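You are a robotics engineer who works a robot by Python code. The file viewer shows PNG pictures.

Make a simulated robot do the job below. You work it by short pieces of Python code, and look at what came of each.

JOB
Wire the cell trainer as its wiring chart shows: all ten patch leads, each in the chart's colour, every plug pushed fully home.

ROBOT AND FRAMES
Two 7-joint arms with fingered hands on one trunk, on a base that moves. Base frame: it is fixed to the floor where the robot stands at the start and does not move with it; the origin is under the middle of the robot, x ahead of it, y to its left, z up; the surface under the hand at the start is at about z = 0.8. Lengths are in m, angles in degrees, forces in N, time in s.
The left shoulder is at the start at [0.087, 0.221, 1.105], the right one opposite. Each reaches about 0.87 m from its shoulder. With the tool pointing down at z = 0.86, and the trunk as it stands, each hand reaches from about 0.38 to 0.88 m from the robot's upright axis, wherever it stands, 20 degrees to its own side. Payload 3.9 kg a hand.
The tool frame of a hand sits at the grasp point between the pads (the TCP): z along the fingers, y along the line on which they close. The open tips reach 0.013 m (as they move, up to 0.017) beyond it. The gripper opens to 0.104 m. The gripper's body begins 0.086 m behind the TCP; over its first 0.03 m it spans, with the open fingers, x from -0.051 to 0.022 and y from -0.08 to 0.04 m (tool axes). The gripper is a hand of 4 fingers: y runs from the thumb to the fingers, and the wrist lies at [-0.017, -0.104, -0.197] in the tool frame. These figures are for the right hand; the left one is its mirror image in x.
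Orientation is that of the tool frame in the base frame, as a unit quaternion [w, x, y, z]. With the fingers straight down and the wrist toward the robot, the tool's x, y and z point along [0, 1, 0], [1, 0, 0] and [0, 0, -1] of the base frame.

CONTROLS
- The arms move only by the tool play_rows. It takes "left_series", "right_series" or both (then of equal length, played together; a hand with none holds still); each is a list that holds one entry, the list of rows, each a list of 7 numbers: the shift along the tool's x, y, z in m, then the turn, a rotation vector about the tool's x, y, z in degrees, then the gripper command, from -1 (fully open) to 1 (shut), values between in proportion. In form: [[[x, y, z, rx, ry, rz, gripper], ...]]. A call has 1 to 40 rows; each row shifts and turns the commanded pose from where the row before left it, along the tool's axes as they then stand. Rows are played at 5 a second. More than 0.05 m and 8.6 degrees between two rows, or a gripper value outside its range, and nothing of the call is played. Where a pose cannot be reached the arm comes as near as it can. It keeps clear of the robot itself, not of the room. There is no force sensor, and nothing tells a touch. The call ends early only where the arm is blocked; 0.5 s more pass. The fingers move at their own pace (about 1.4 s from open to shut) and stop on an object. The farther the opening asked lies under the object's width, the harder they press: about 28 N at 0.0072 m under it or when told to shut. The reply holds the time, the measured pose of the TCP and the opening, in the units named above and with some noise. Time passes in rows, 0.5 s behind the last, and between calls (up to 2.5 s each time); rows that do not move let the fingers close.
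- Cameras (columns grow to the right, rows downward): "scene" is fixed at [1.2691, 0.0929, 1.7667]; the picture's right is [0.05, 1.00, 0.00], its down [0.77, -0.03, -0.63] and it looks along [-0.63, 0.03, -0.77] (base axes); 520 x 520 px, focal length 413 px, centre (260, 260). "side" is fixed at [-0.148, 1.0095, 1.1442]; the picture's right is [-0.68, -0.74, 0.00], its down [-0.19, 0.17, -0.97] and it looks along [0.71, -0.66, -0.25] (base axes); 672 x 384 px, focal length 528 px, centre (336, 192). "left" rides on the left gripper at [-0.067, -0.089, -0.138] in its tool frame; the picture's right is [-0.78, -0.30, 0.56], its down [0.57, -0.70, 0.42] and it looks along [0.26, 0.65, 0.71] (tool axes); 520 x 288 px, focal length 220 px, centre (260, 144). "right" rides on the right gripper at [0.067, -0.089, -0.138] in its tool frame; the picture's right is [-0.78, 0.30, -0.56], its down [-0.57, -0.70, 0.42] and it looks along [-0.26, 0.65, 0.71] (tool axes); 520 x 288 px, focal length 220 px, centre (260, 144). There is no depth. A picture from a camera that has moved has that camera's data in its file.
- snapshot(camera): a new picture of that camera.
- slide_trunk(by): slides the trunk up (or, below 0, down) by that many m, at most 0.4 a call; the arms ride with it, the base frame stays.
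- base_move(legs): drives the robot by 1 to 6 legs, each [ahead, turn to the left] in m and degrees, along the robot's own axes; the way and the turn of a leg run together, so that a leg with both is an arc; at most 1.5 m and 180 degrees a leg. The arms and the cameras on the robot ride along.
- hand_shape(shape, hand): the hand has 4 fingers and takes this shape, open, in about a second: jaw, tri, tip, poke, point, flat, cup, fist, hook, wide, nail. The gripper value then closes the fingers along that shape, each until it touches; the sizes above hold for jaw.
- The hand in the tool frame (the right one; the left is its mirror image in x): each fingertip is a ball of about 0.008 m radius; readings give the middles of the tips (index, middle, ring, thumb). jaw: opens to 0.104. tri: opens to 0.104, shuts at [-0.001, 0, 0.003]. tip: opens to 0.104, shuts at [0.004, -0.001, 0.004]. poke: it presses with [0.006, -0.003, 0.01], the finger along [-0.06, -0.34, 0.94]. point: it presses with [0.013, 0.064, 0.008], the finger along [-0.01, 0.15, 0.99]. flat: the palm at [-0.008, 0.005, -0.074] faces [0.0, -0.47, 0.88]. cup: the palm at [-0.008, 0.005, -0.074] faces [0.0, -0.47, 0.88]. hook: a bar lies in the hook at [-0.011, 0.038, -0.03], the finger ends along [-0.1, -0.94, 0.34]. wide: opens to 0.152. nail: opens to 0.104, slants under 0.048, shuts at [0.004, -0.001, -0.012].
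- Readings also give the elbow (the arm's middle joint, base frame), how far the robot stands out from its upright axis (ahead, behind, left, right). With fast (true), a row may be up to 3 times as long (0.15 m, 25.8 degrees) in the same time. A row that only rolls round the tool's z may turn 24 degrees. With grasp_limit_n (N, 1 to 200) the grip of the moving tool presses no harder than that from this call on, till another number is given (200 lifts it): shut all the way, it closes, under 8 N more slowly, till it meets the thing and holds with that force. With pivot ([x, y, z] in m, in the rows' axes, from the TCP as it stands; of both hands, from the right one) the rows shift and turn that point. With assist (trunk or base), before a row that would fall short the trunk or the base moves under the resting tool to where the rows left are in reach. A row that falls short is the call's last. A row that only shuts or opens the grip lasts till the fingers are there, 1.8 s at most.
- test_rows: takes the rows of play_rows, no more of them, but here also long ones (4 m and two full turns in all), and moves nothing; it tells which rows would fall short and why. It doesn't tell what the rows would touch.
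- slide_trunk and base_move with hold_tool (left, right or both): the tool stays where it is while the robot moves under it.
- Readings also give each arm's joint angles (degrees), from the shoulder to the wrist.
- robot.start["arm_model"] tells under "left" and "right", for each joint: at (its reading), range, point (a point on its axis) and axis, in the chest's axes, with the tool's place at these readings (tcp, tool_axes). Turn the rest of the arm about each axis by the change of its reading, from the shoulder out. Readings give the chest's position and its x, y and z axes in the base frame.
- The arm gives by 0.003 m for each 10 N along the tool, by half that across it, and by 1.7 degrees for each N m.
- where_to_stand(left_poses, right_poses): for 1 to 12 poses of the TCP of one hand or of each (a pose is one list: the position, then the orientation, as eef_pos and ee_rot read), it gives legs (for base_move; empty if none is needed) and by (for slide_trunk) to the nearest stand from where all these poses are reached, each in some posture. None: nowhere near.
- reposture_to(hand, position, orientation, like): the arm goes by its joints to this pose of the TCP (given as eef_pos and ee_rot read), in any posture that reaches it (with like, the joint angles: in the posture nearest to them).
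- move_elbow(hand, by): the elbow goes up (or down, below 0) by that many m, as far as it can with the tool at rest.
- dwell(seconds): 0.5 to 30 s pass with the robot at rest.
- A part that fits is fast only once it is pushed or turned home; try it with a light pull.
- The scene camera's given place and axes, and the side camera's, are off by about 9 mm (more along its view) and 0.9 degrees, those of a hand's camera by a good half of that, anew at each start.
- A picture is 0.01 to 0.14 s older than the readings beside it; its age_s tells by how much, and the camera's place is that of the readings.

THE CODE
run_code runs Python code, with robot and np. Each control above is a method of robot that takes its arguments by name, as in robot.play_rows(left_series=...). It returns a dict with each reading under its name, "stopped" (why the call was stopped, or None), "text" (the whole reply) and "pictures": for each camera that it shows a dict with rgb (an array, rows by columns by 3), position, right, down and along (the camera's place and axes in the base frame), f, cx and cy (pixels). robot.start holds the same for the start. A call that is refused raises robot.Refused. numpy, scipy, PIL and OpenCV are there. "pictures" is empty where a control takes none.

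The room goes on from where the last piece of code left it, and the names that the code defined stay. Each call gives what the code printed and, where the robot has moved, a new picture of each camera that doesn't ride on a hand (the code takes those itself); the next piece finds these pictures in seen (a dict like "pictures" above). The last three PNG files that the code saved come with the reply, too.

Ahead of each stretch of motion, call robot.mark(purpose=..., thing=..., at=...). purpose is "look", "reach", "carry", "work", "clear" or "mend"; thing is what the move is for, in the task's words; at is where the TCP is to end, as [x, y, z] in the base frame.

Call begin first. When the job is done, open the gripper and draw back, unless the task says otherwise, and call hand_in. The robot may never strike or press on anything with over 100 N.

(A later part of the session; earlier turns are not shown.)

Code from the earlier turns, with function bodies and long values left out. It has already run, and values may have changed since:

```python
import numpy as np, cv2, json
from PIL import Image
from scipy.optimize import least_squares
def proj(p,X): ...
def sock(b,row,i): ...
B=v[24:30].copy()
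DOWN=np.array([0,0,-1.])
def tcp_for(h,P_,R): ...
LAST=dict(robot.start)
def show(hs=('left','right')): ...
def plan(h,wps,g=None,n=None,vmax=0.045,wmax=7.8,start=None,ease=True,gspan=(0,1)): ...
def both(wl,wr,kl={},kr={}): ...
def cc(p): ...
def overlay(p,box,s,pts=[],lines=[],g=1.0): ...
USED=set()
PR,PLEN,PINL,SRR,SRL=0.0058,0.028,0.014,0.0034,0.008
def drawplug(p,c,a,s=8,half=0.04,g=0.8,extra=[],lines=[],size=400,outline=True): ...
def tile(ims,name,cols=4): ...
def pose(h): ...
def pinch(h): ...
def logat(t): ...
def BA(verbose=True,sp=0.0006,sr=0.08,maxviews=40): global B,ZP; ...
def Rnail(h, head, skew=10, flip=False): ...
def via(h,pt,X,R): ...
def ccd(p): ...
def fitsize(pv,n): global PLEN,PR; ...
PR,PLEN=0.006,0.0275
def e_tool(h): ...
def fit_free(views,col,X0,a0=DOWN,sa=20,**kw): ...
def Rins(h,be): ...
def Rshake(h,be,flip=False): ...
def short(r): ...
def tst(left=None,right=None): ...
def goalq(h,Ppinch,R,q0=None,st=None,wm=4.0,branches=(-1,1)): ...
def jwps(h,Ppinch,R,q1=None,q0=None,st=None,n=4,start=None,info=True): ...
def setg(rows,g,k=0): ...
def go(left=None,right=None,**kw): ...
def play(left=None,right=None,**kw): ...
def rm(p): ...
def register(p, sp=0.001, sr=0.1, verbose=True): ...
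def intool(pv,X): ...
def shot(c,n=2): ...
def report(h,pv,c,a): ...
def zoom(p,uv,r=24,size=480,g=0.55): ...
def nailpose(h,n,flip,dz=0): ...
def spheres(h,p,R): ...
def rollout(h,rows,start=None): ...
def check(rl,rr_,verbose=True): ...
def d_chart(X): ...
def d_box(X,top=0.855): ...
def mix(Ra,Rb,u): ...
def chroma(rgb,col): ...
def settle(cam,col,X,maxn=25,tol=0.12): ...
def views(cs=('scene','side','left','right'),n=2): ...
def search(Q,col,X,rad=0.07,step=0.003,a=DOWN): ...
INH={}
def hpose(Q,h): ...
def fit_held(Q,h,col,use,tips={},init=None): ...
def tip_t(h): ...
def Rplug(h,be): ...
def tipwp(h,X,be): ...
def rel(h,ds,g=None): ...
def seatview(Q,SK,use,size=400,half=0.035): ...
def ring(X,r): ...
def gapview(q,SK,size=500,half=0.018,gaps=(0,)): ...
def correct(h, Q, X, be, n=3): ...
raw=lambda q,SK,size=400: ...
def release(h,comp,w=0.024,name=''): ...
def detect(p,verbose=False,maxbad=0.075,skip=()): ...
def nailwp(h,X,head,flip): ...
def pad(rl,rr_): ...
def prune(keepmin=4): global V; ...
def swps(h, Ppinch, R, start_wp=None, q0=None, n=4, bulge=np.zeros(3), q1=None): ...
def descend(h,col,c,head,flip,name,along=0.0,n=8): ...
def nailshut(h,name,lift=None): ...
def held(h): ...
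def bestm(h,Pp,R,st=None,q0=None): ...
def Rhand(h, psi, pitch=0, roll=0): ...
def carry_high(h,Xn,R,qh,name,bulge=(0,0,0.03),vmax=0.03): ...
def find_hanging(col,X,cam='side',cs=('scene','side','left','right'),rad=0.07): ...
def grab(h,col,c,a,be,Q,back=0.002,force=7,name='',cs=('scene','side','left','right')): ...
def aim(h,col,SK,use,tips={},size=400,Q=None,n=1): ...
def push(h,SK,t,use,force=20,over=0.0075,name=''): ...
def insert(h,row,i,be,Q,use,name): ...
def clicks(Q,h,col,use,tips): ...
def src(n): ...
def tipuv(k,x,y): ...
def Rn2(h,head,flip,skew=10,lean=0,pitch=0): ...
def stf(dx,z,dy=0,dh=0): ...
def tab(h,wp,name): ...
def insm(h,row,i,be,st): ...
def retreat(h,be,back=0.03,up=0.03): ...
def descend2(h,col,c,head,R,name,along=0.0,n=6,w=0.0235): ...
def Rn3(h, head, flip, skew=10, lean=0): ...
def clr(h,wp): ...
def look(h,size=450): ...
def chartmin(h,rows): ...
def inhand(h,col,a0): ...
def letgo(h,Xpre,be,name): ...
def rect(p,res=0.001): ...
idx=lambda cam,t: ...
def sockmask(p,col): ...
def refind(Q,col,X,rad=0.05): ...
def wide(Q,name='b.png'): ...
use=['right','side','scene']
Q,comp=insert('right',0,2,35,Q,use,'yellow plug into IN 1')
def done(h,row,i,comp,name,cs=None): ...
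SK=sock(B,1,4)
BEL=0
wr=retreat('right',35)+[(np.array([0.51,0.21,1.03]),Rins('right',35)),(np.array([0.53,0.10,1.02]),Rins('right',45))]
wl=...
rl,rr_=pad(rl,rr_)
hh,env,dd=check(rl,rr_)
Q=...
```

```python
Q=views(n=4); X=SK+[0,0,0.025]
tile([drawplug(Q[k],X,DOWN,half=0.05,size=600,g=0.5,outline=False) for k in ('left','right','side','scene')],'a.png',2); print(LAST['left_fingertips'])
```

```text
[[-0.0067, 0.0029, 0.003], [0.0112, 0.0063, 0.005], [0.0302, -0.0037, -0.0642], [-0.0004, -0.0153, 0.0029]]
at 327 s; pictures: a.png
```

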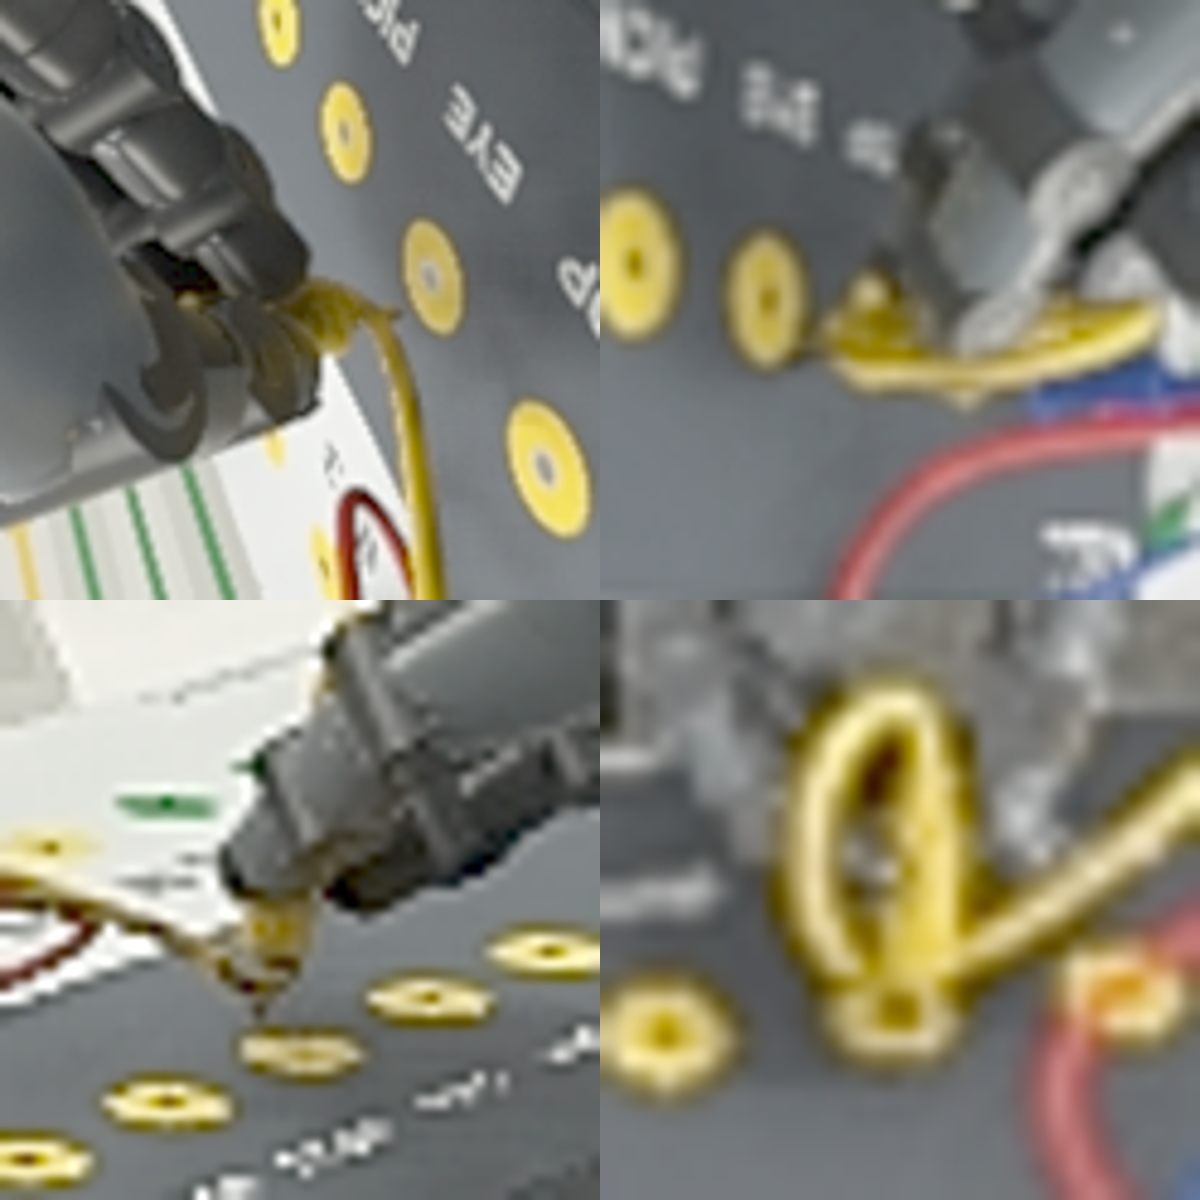

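```python
INH['left']=(np.array([-0.0005,-0.0055,0.0075]),np.array([-0.70,-0.05,0.712])/np.linalg.norm([-0.70,-0.05,0.712]))
for be in (35,50,60,70,80):
    W=[tipwp('left',SK+[0,0.003,0.04],be*0.15),tipwp('left',SK+[-0.015,-0.01,0.10],be*0.7),tipwp('left',SK+[-0.025,-0.02,0.09],be),tipwp('left',SK+[-0.01,-0.01,0.03],be),tipwp('left',SK+[0,0,-0.014],be)]
    rows=plan('left',W,vmax=0.025); print(be,bestm('left',*W[-1]),check(rows,None,False)[:2],tst(rows,None))
```

```text
35 ([-22, 32, -60, 91, -88, -34, 53], 44) (np.float64(0.04834076897441534), np.float64(-0.00028334103818093356)) ok
50 ([-10, 31, -68, 109, 122, 61, -147], 25) (np.float64(0.03461852059378865), np.float64(-0.00028334103818093356)) ok
60 ([-14, 25, -64, 106, 118, 66, -146], 26) (np.float64(0.027985055318438402), np.float64(-0.00028334103818093356)) ok
70 ([-23, 14, -56, 102, 111, 65, -147], 25) (np.float64(0.022753293968323034), np.float64(-0.00028334103818093356)) [('left hand would fall short', "row 10 (row 10: the arm would meet the robot's body; short by 0.006 m and 7.0 degrees; another posture of the arm reaches the last pose; with assist the robot looks for a place from which the rows are in reach)")]
80 ([-31, 2, -48, 98, 100, 63, -146], 25) (np.float64(0.018796096092844695), np.float64(-0.00028334103818082254)) [('left hand would fall short', "row 9 (row 9: the arm would meet the robot's body; short by 0.002 m and 4.0 degrees; another posture of the arm reaches the last pose; with assist the robot looks for a place from which the rows are in reach)")]
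at 327 s; pictures: scene, side
```

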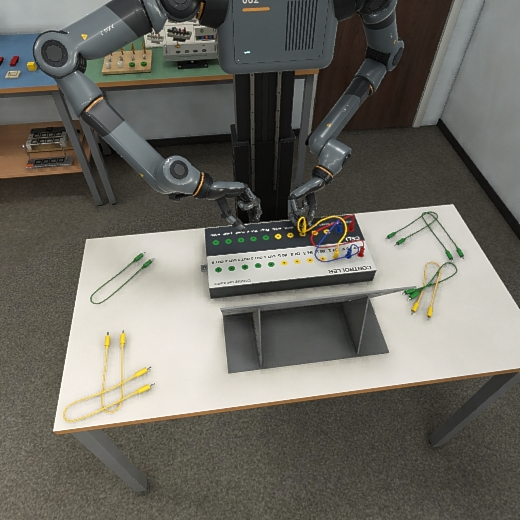

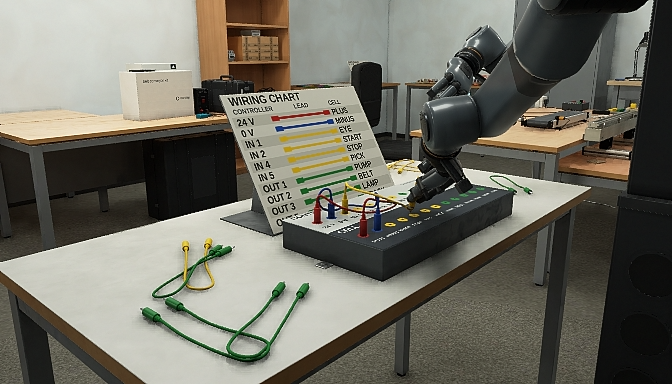

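```python
BEL=55
wl=[tipwp('left',SK+[0.002,0.006,0.04],8),tipwp('left',SK+[-0.012,-0.008,0.10],40),tipwp('left',SK+[-0.022,-0.02,0.095],BEL)]
wr=[(np.array([0.57,0.04,1.02]),Rins('right',55))]
rl,rr_=both(wl,wr,dict(vmax=0.022,wmax=7),{}); check(rl,rr_)
robot.mark(purpose='mend',thing='free the yellow cord from the pin',at=tcp_for('left',*wl[-1]).tolist())
r=go(rl,rr_); show(); print(LAST['left_fingertips'])
Q=views(n=3); X=pinch('left')
tile([drawplug(Q[k],X+[0,0.02,-0.02],DOWN,half=0.09,size=600,g=0.5,outline=False) for k in ('left','right','side','scene')],'a.png',2)
```

```text
rows 10 hand-hand min 0.100 env min 0.031 tcp dist 0.234..0.265 end 0.265
t 331.0 stand [0.1463 0.1716 5.5778 1.4418]
left pinch [0.4054 0.2417 0.9828] a [ 0.007 -0.079 -0.997] n [ 0.569  0.82  -0.061] w 0.0003 q [-46.  14. -54. 108. -91. -44.  33.]
right pinch [0.5708 0.039  1.0195] a [-0.006  0.005 -1.   ] n [0.571 0.821 0.   ] w 0.0246 q [ 28.  77. -76.  98. -28.  47.  -6.]
[[-0.0067, 0.0029, 0.003], [0.0112, 0.0063, 0.005], [0.0295, -0.0049, -0.0628], [-0.0012, -0.015, 0.0036]]
at 331 s; pictures: scene, side, a.png
```

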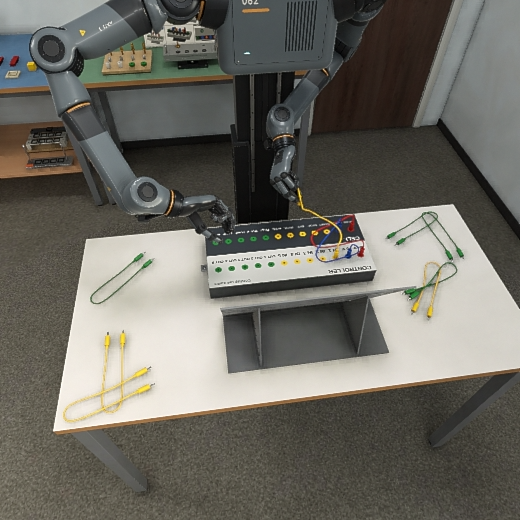

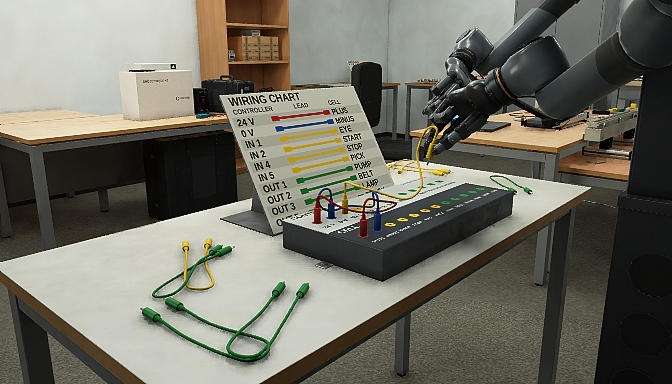

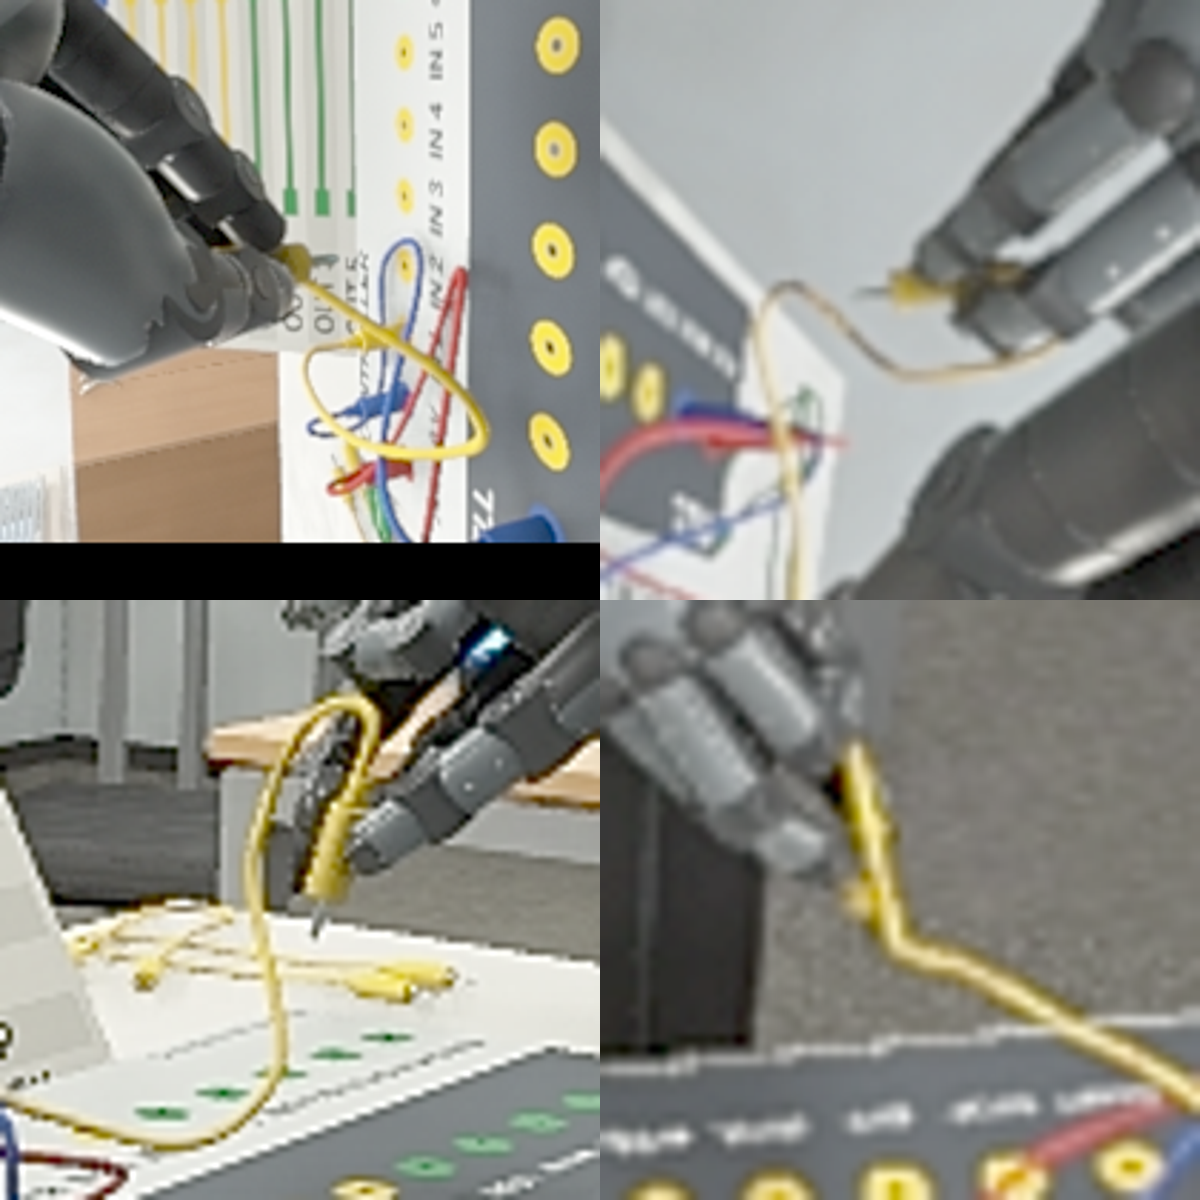

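```python
tp,R=hpose(Q,'left'); c0=tp+R@INH['left'][0]
c,a=fit_held(Q,'left','y',['left','right','side'],init=(INH['left'][0],np.array([-0.5,-0.05,0.865])))
ims=[drawplug(Q[k],c,a,half=0.035,size=380,g=0.5) for k in ('left','right','side','scene')]; tile(ims,'a.png')
```

```text
left c [ 1.1 -3.5 11. ] alpha 57.6 ay 0.3 grip above base 19.9 tip [-13.8  -3.4  34.4] a_w [ 0.163  0.142 -0.976]
at 331 s; pictures: a.png
```

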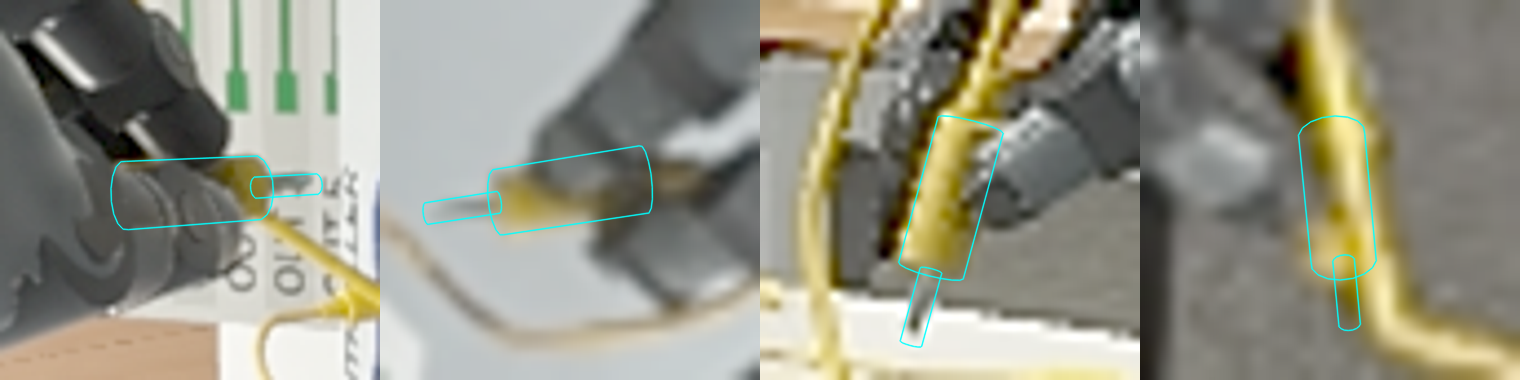

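```python
wl=[tipwp('left',SK+[0.018,0.008,0.05],BEL),tipwp('left',SK+[0.018,0.008,0.018],BEL),tipwp('left',SK+[0,0,0.007],BEL)]
rl=plan('left',wl,vmax=0.018); check(rl,None)
robot.mark(purpose='carry',thing='yellow plug to EYE',at=tcp_for('left',*wl[-1]).tolist())
r=go(left=rl); show(['left']); print(LAST['left_fingertips'])
Q,c,a,t=aim('left','y',SK,['left','right','side'],size=400,n=2)
tile([drawplug(Q[k],SK+[0,0.01,0.02],DOWN,half=0.06,size=500,g=0.5,outline=False) for k in ('left','right','side')],'b.png',3)
```

```text
rows 9 hand-hand min 0.107 env min 0.023 tcp dist 0.266..0.294 end 0.294
t 333.2 stand [0.1463 0.1718 5.5778 1.4415]
left pinch [0.4249 0.2596 0.8976] a [-0.157 -0.218 -0.963] n [ 0.553  0.789 -0.269] w 0.0003 q [-39.  13. -48. 100. -70. -35.  28.]
[[-0.0078, 0.0008, 0.0023], [0.0119, 0.0062, 0.0064], [0.0295, -0.0049, -0.0628], [-0.0012, -0.015, 0.0036]]
left c [ 0.9 -3.2 11. ] alpha 58.7 ay 0.1 grip above base 19.8 tip [-13.5  -3.1  34.7] a_w [ 0.01   0.016 -1.   ]
tip - socket [-1.  -1.   6.4] socks [9, 17]
at 333 s; pictures: scene, side, a.png, b.png
```

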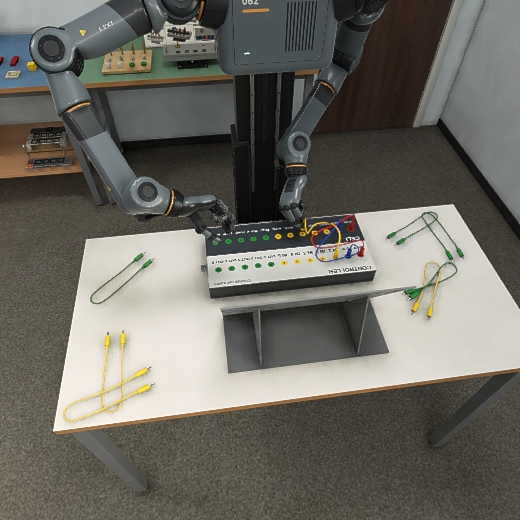

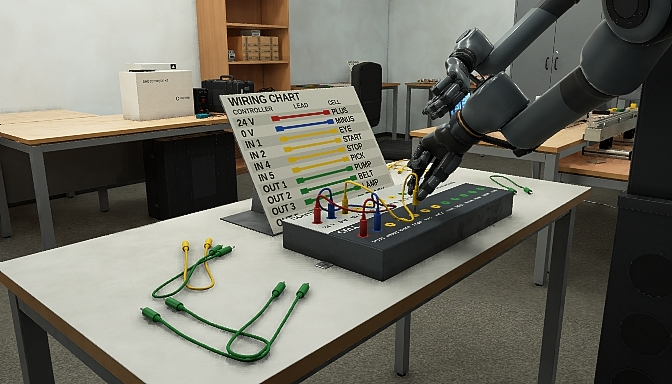

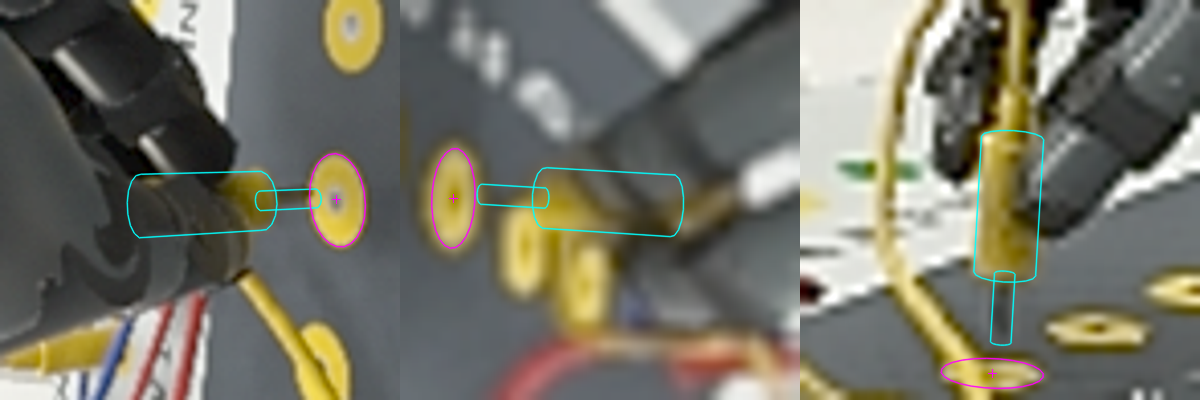

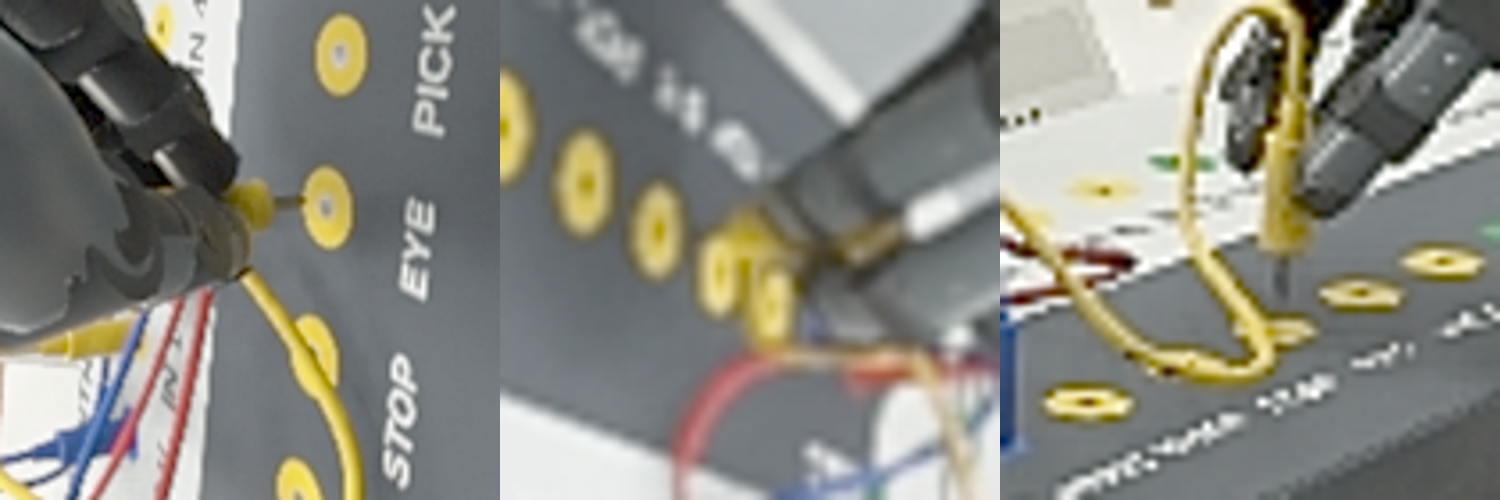

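```python
use=['left','side','right']
Q,comp=insert('left',1,4,BEL,Q,use,'yellow plug into EYE'); print(comp)
```

```text
left c [ 1.  -3.1 11. ] alpha 58.3 ay -0.6 grip above base 19.6 tip [-13.6  -3.4  34.6] a_w [-0.014  0.003 -1.   ]
tip - socket [-0.5  0.8  4.1] socks [9, 16]
finger shift 0.0021
left c [ 2.3 -4.4  9.1] alpha 60.6 ay -1.0 grip above base 18.1 tip [-11.3  -4.9  33.2] a_w [ 0.007  0.04  -0.999]
entered [ 0.4  0.9 -0.3]
NOT ENTERED
None
at 336 s; pictures: scene, side, b.png, a.png
```

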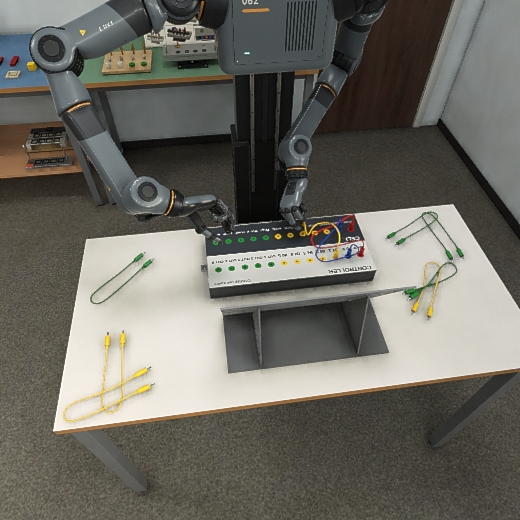

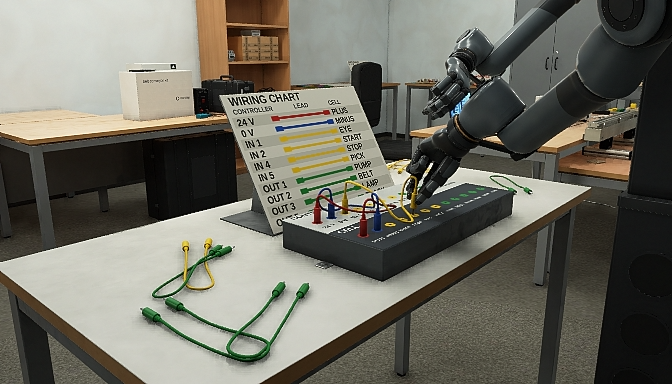

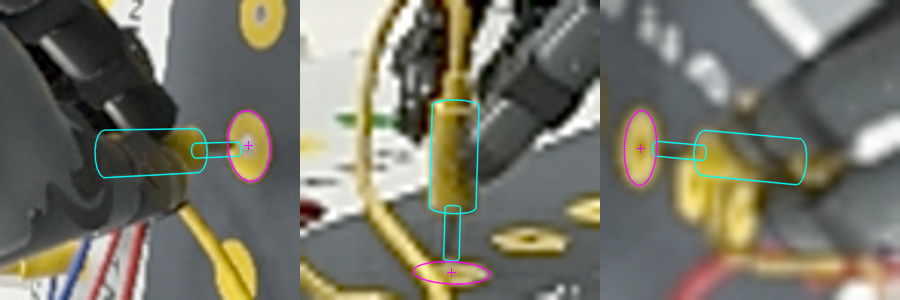

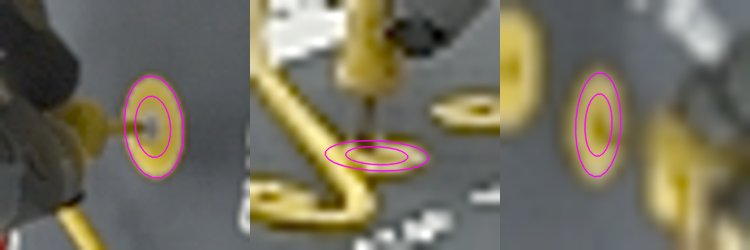

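```python
Q=views(('left','side','right'),n=8); print(LAST['left_fingertips'])
ims=[]; aim.box={}
for k in Q:
    ims.append(drawplug(Q[k],SK+[0,0,0.008],DOWN,half=0.02,g=0.45,size=550,outline=False,extra=[SK])); aim.box[k]=(drawplug.box,drawplug.s,550*(len(ims)-1))
tile(ims,'a.png')
```

```text
[[-0.0078, 0.0008, 0.0023], [0.0104, 0.0044, 0.0047], [0.0295, -0.0049, -0.0628], [0.0009, -0.015, 0.0032]]
at 336 s; pictures: a.png
```

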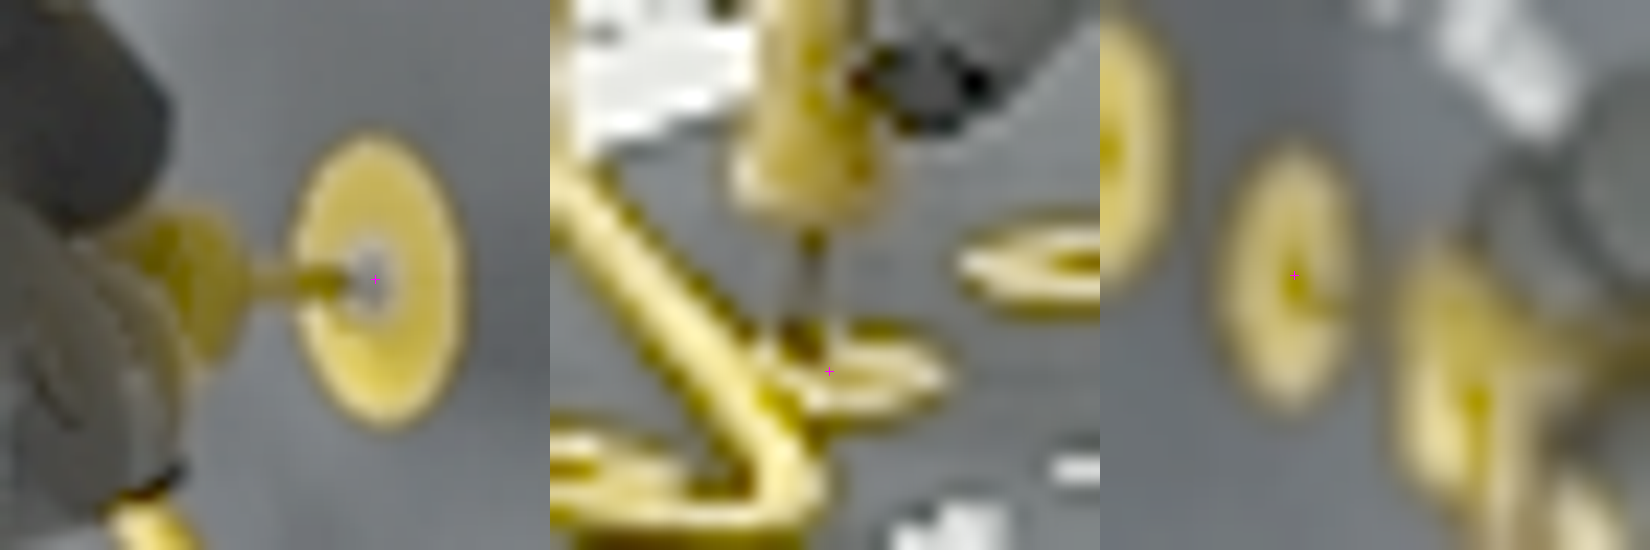

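```python
def tri3(Q,d):
    so=least_squares(lambda X:np.concatenate([(proj(Q[k],X)-tipuv(k,*uv)) for k,uv in d.items()]),SK); return so.x,so.fun.round(2)
T,e1=tri3(Q,{'left':(350,284),'side':(800,364),'right':(1306,305)}); H,e2=tri3(Q,{'left':(371,280),'side':(838,374),'right':(1294,277)})
print((T-SK)*1000,e1,(H-SK)*1000,e2,(T-H)*1000)
c,a=fit_held(Q,'left','y',['left','side','right'],tips={'left':tipuv('left',350,284),'side':tipuv('side',800,364),'right':tipuv('right',1306,305)},init=INH['left']); print((c+a*(PLEN/2+PINL)-SK)*1000)
tile([drawplug(Q[k],c,a,half=0.03,g=0.5,size=450,extra=[SK]) for k in Q],'a.png')
```

```text
[2.1327 1.1486 0.5991] [-0.04  0.06  0.01 -0.12 -0.22 -0.07] [-0.0854 -0.0666  0.26  ] [ 0.18 -0.05 -0.32 -0.26  0.12 -0.11] [2.2181 1.2153 0.3391]
left c [ 2.9 -4.2  8.6] alpha 62.7 ay 1.1 grip above base 17.6 tip [-9.9 -3.6 33.2] a_w [ 0.057  0.049 -0.997]
[2.1598 1.1801 0.435 ]
at 336 s; pictures: a.png
```

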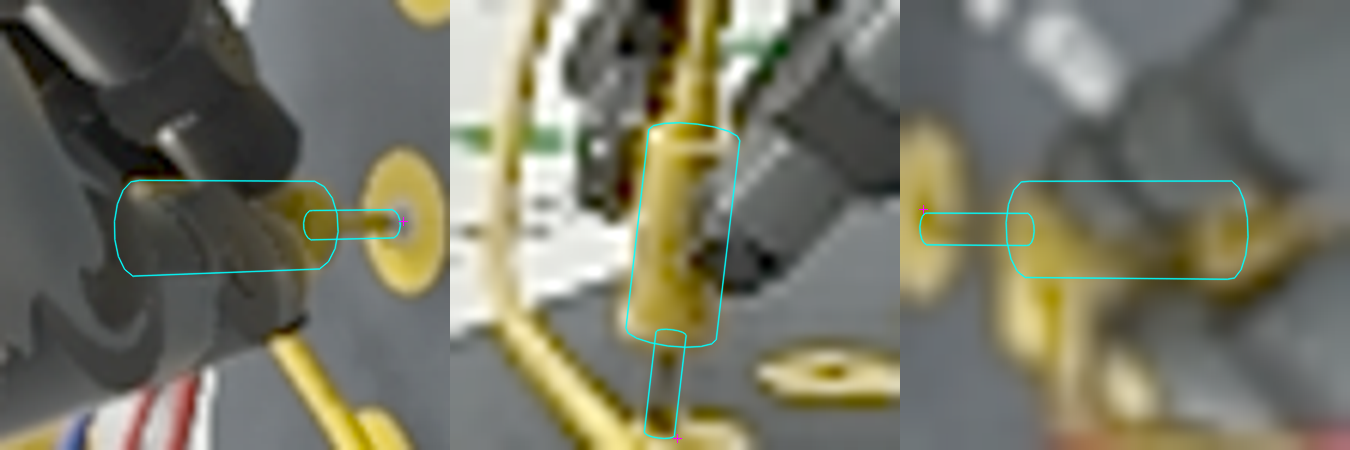

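```python
robot.mark(purpose='mend',thing='yellow pin missed the EYE hole',at=(pose('left')[0]+[-0.002,-0.001,0.007]).tolist())
r=go(left=rel('left',[[0,0,0.004],[-0.0015,-0.0008,0.003]])); print(LAST['left_fingertips'])
def pinview(h,SK,cs,n=6,size=500,half=0.02):
    Q=views(cs,n=n); ims=[]; aim.box={}
    for k in Q:
        ims.append(drawplug(Q[k],SK+[0,0,0.008],DOWN,half=half,g=0.45,size=size,outline=False,extra=[SK])); aim.box[k]=(drawplug.box,drawplug.s,size*(len(ims)-1))
    tile(ims,'a.png'); return Q
Q=pinview('left',SK,('left','side','right'))
```

```text
[[-0.0065, 0.0006, 0.0023], [0.0117, 0.0057, 0.0062], [0.0299, -0.0041, -0.0639], [-0.0013, -0.0134, 0.0032]]
at 336 s; pictures: scene, side, a.png
```

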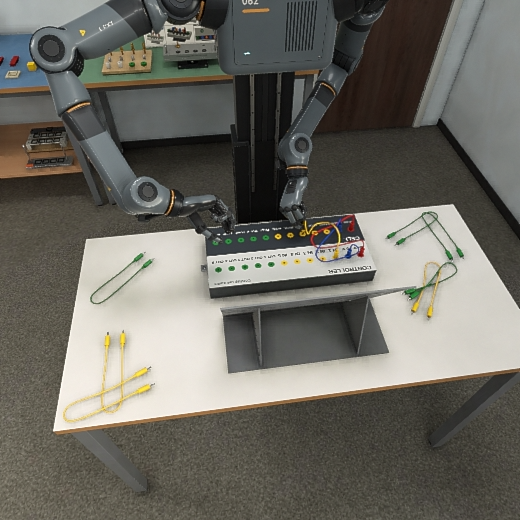

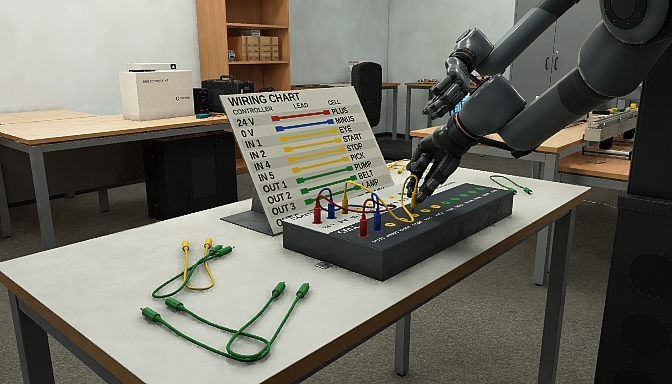

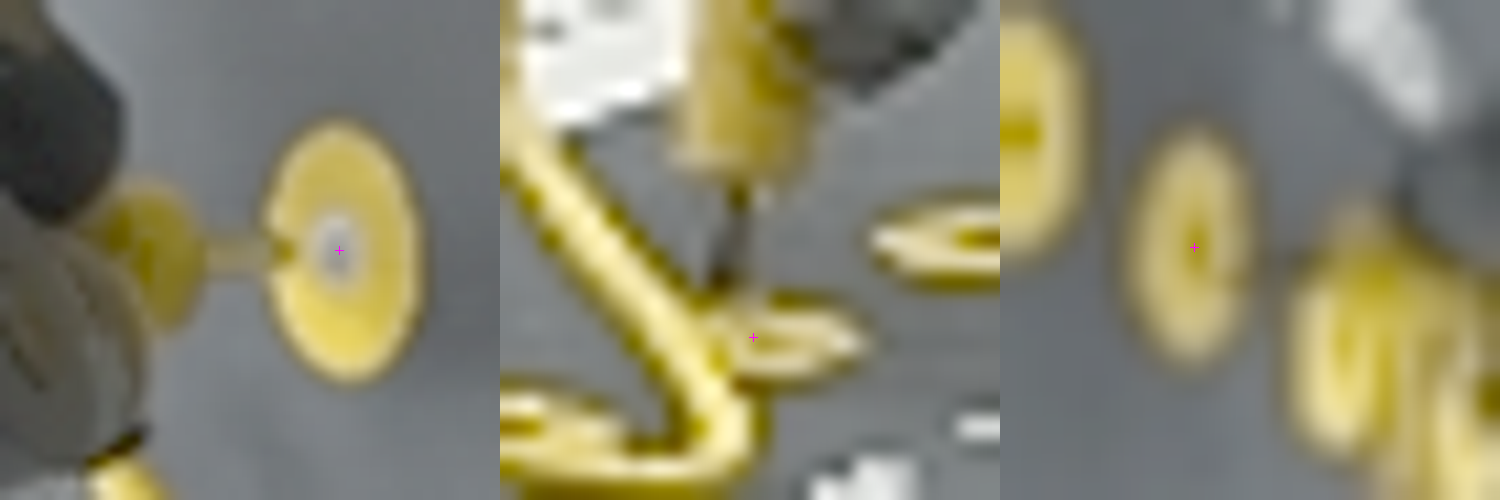

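```python
tips={'left':tipuv('left',296,252),'side':tipuv('side',722,294)}
c,a=fit_held(Q,'left','y',['left','side','right'],tips=tips,init=INH['left']); print((c+a*(PLEN/2+PINL)-SK)*1000)
tile([drawplug(Q[k],c,a,half=0.03,g=0.5,size=400,extra=[SK]) for k in Q],'b.png')
robot.mark(purpose='carry',thing='yellow plug to EYE',at=pose('left')[0].tolist())
r=go(left=correct('left',Q,SK+[0,0,0.003],BEL,n=2))
Q=pinview('left',SK,('left','side','right'))
```

```text
left c [ 2.1 -2.5 10.5] alpha 63.3 ay 1.8 grip above base 19.4 tip [-10.4  -1.6  35.3] a_w [ 0.07   0.05  -0.996]
[2.39   0.9792 2.6848]
at 337 s; pictures: scene, side, b.png, a.png
```

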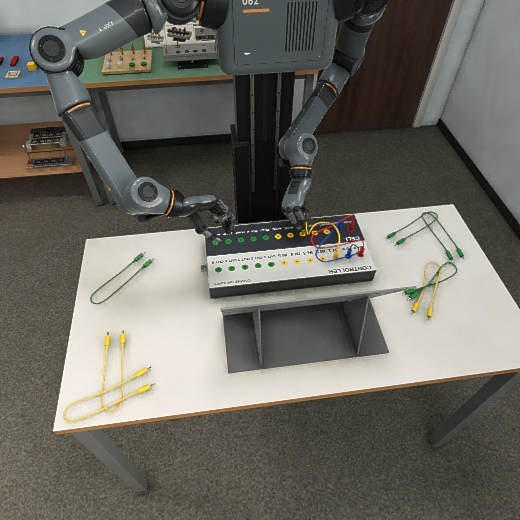

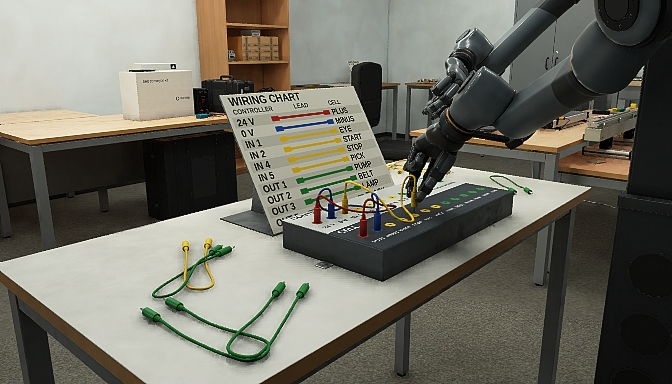

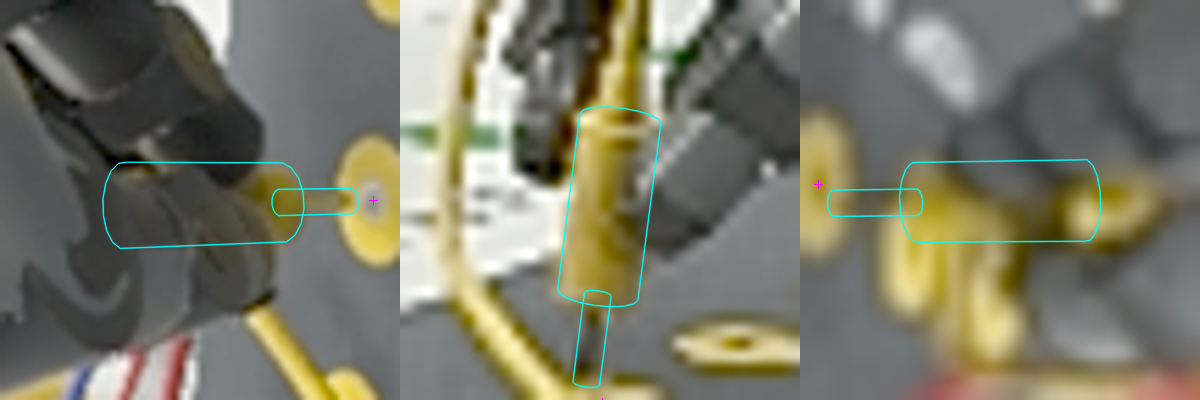

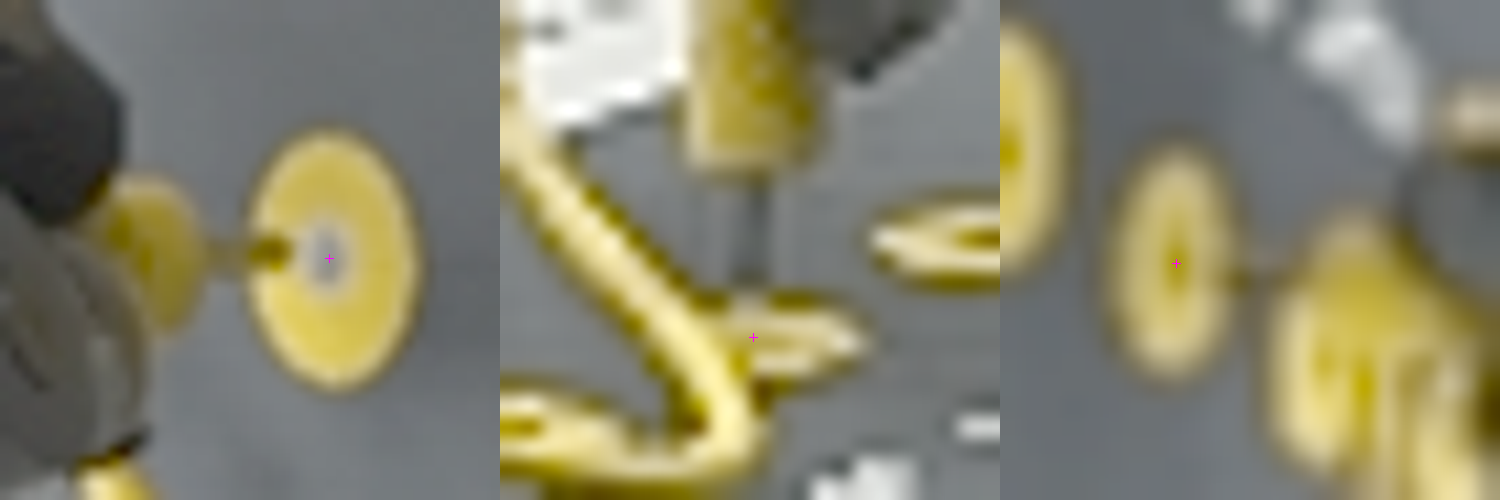

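```python
tips={'left':tipuv('left',293,251),'side':tipuv('side',750,294),'right':tipuv('right',1222,279)}
c,a=fit_held(Q,'left','y',['left','side','right'],tips=tips,init=INH['left']); t=c+a*(PLEN/2+PINL); print((t-SK)*1000)
push.i=4
Q,comp=push('left',SK,t,use,name='yellow plug into EYE'); print(comp)
```

```text
left c [ 2.4 -2.9 10.2] alpha 63.0 ay 2.4 grip above base 18.7 tip [-10.2  -1.7  34.9] a_w [ 0.003 -0.015 -1.   ]
[ 0.5994 -0.3378  3.6742]
finger shift 0.0013
left c [ 2.4 -2.8  9.7] alpha 61.6 ay 4.2 grip above base 18.0 tip [-10.8  -0.7  34. ] a_w [ 0.016 -0.051 -0.999]
entered [-1.1 -0.7 -3. ]
[[-0.007, -0.0004, 0.002], [0.0105, 0.0062, 0.0065], [-0.0011, -0.0123, 0.0024]]
moved [  1.8  -1.3 -10.1] of 0.0165
0.006353219429941978
at 341 s; pictures: scene, side, a.png
```

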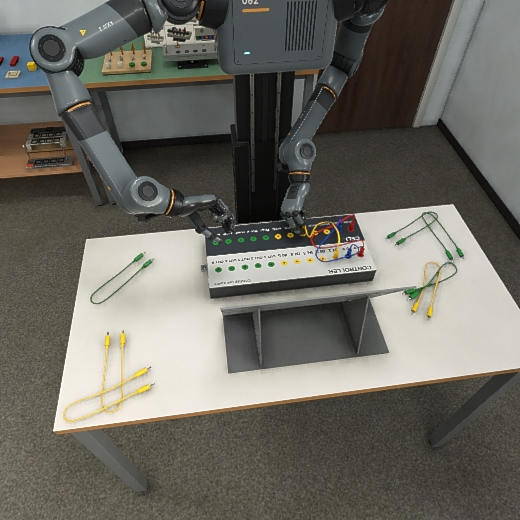

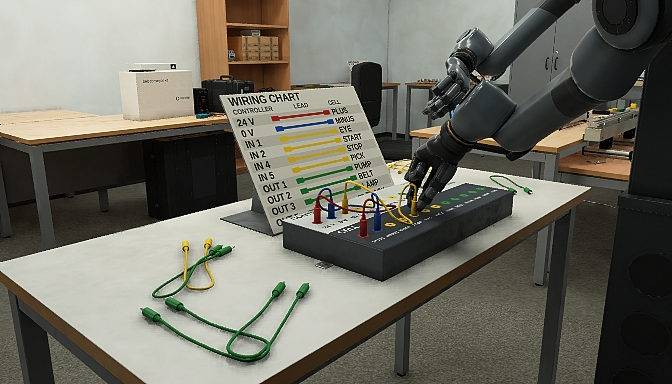

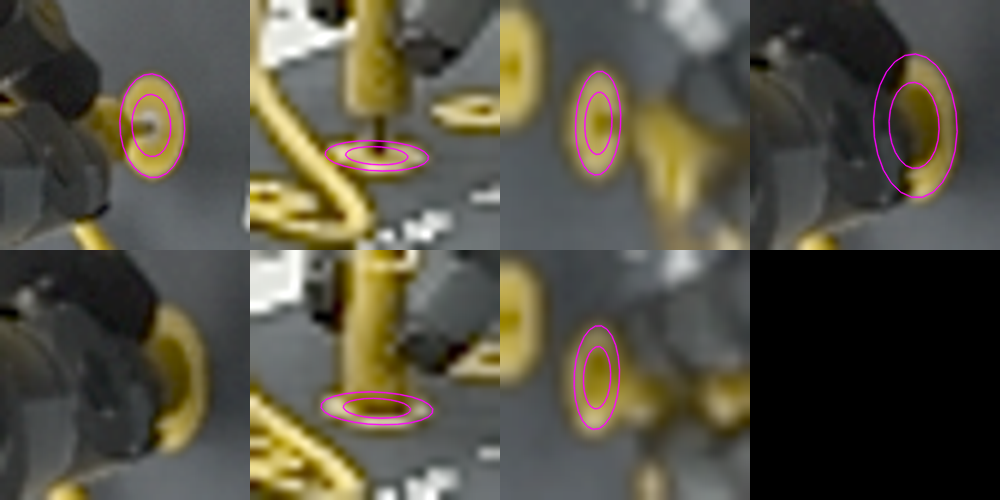

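```python
Q=done('left',1,4,comp,'yellow plug in EYE'); C=cc(shot('scene',8))
Image.fromarray(overlay(C,(270,205,380,285),9)).save('b.png')
Image.fromarray(overlay(C,(55,320,175,430),8)).save('c.png')
```

```text
rose [-1.5  2.2  0.9] 0.0258
at 343 s; pictures: scene, side, a.png, b.png, c.png
```

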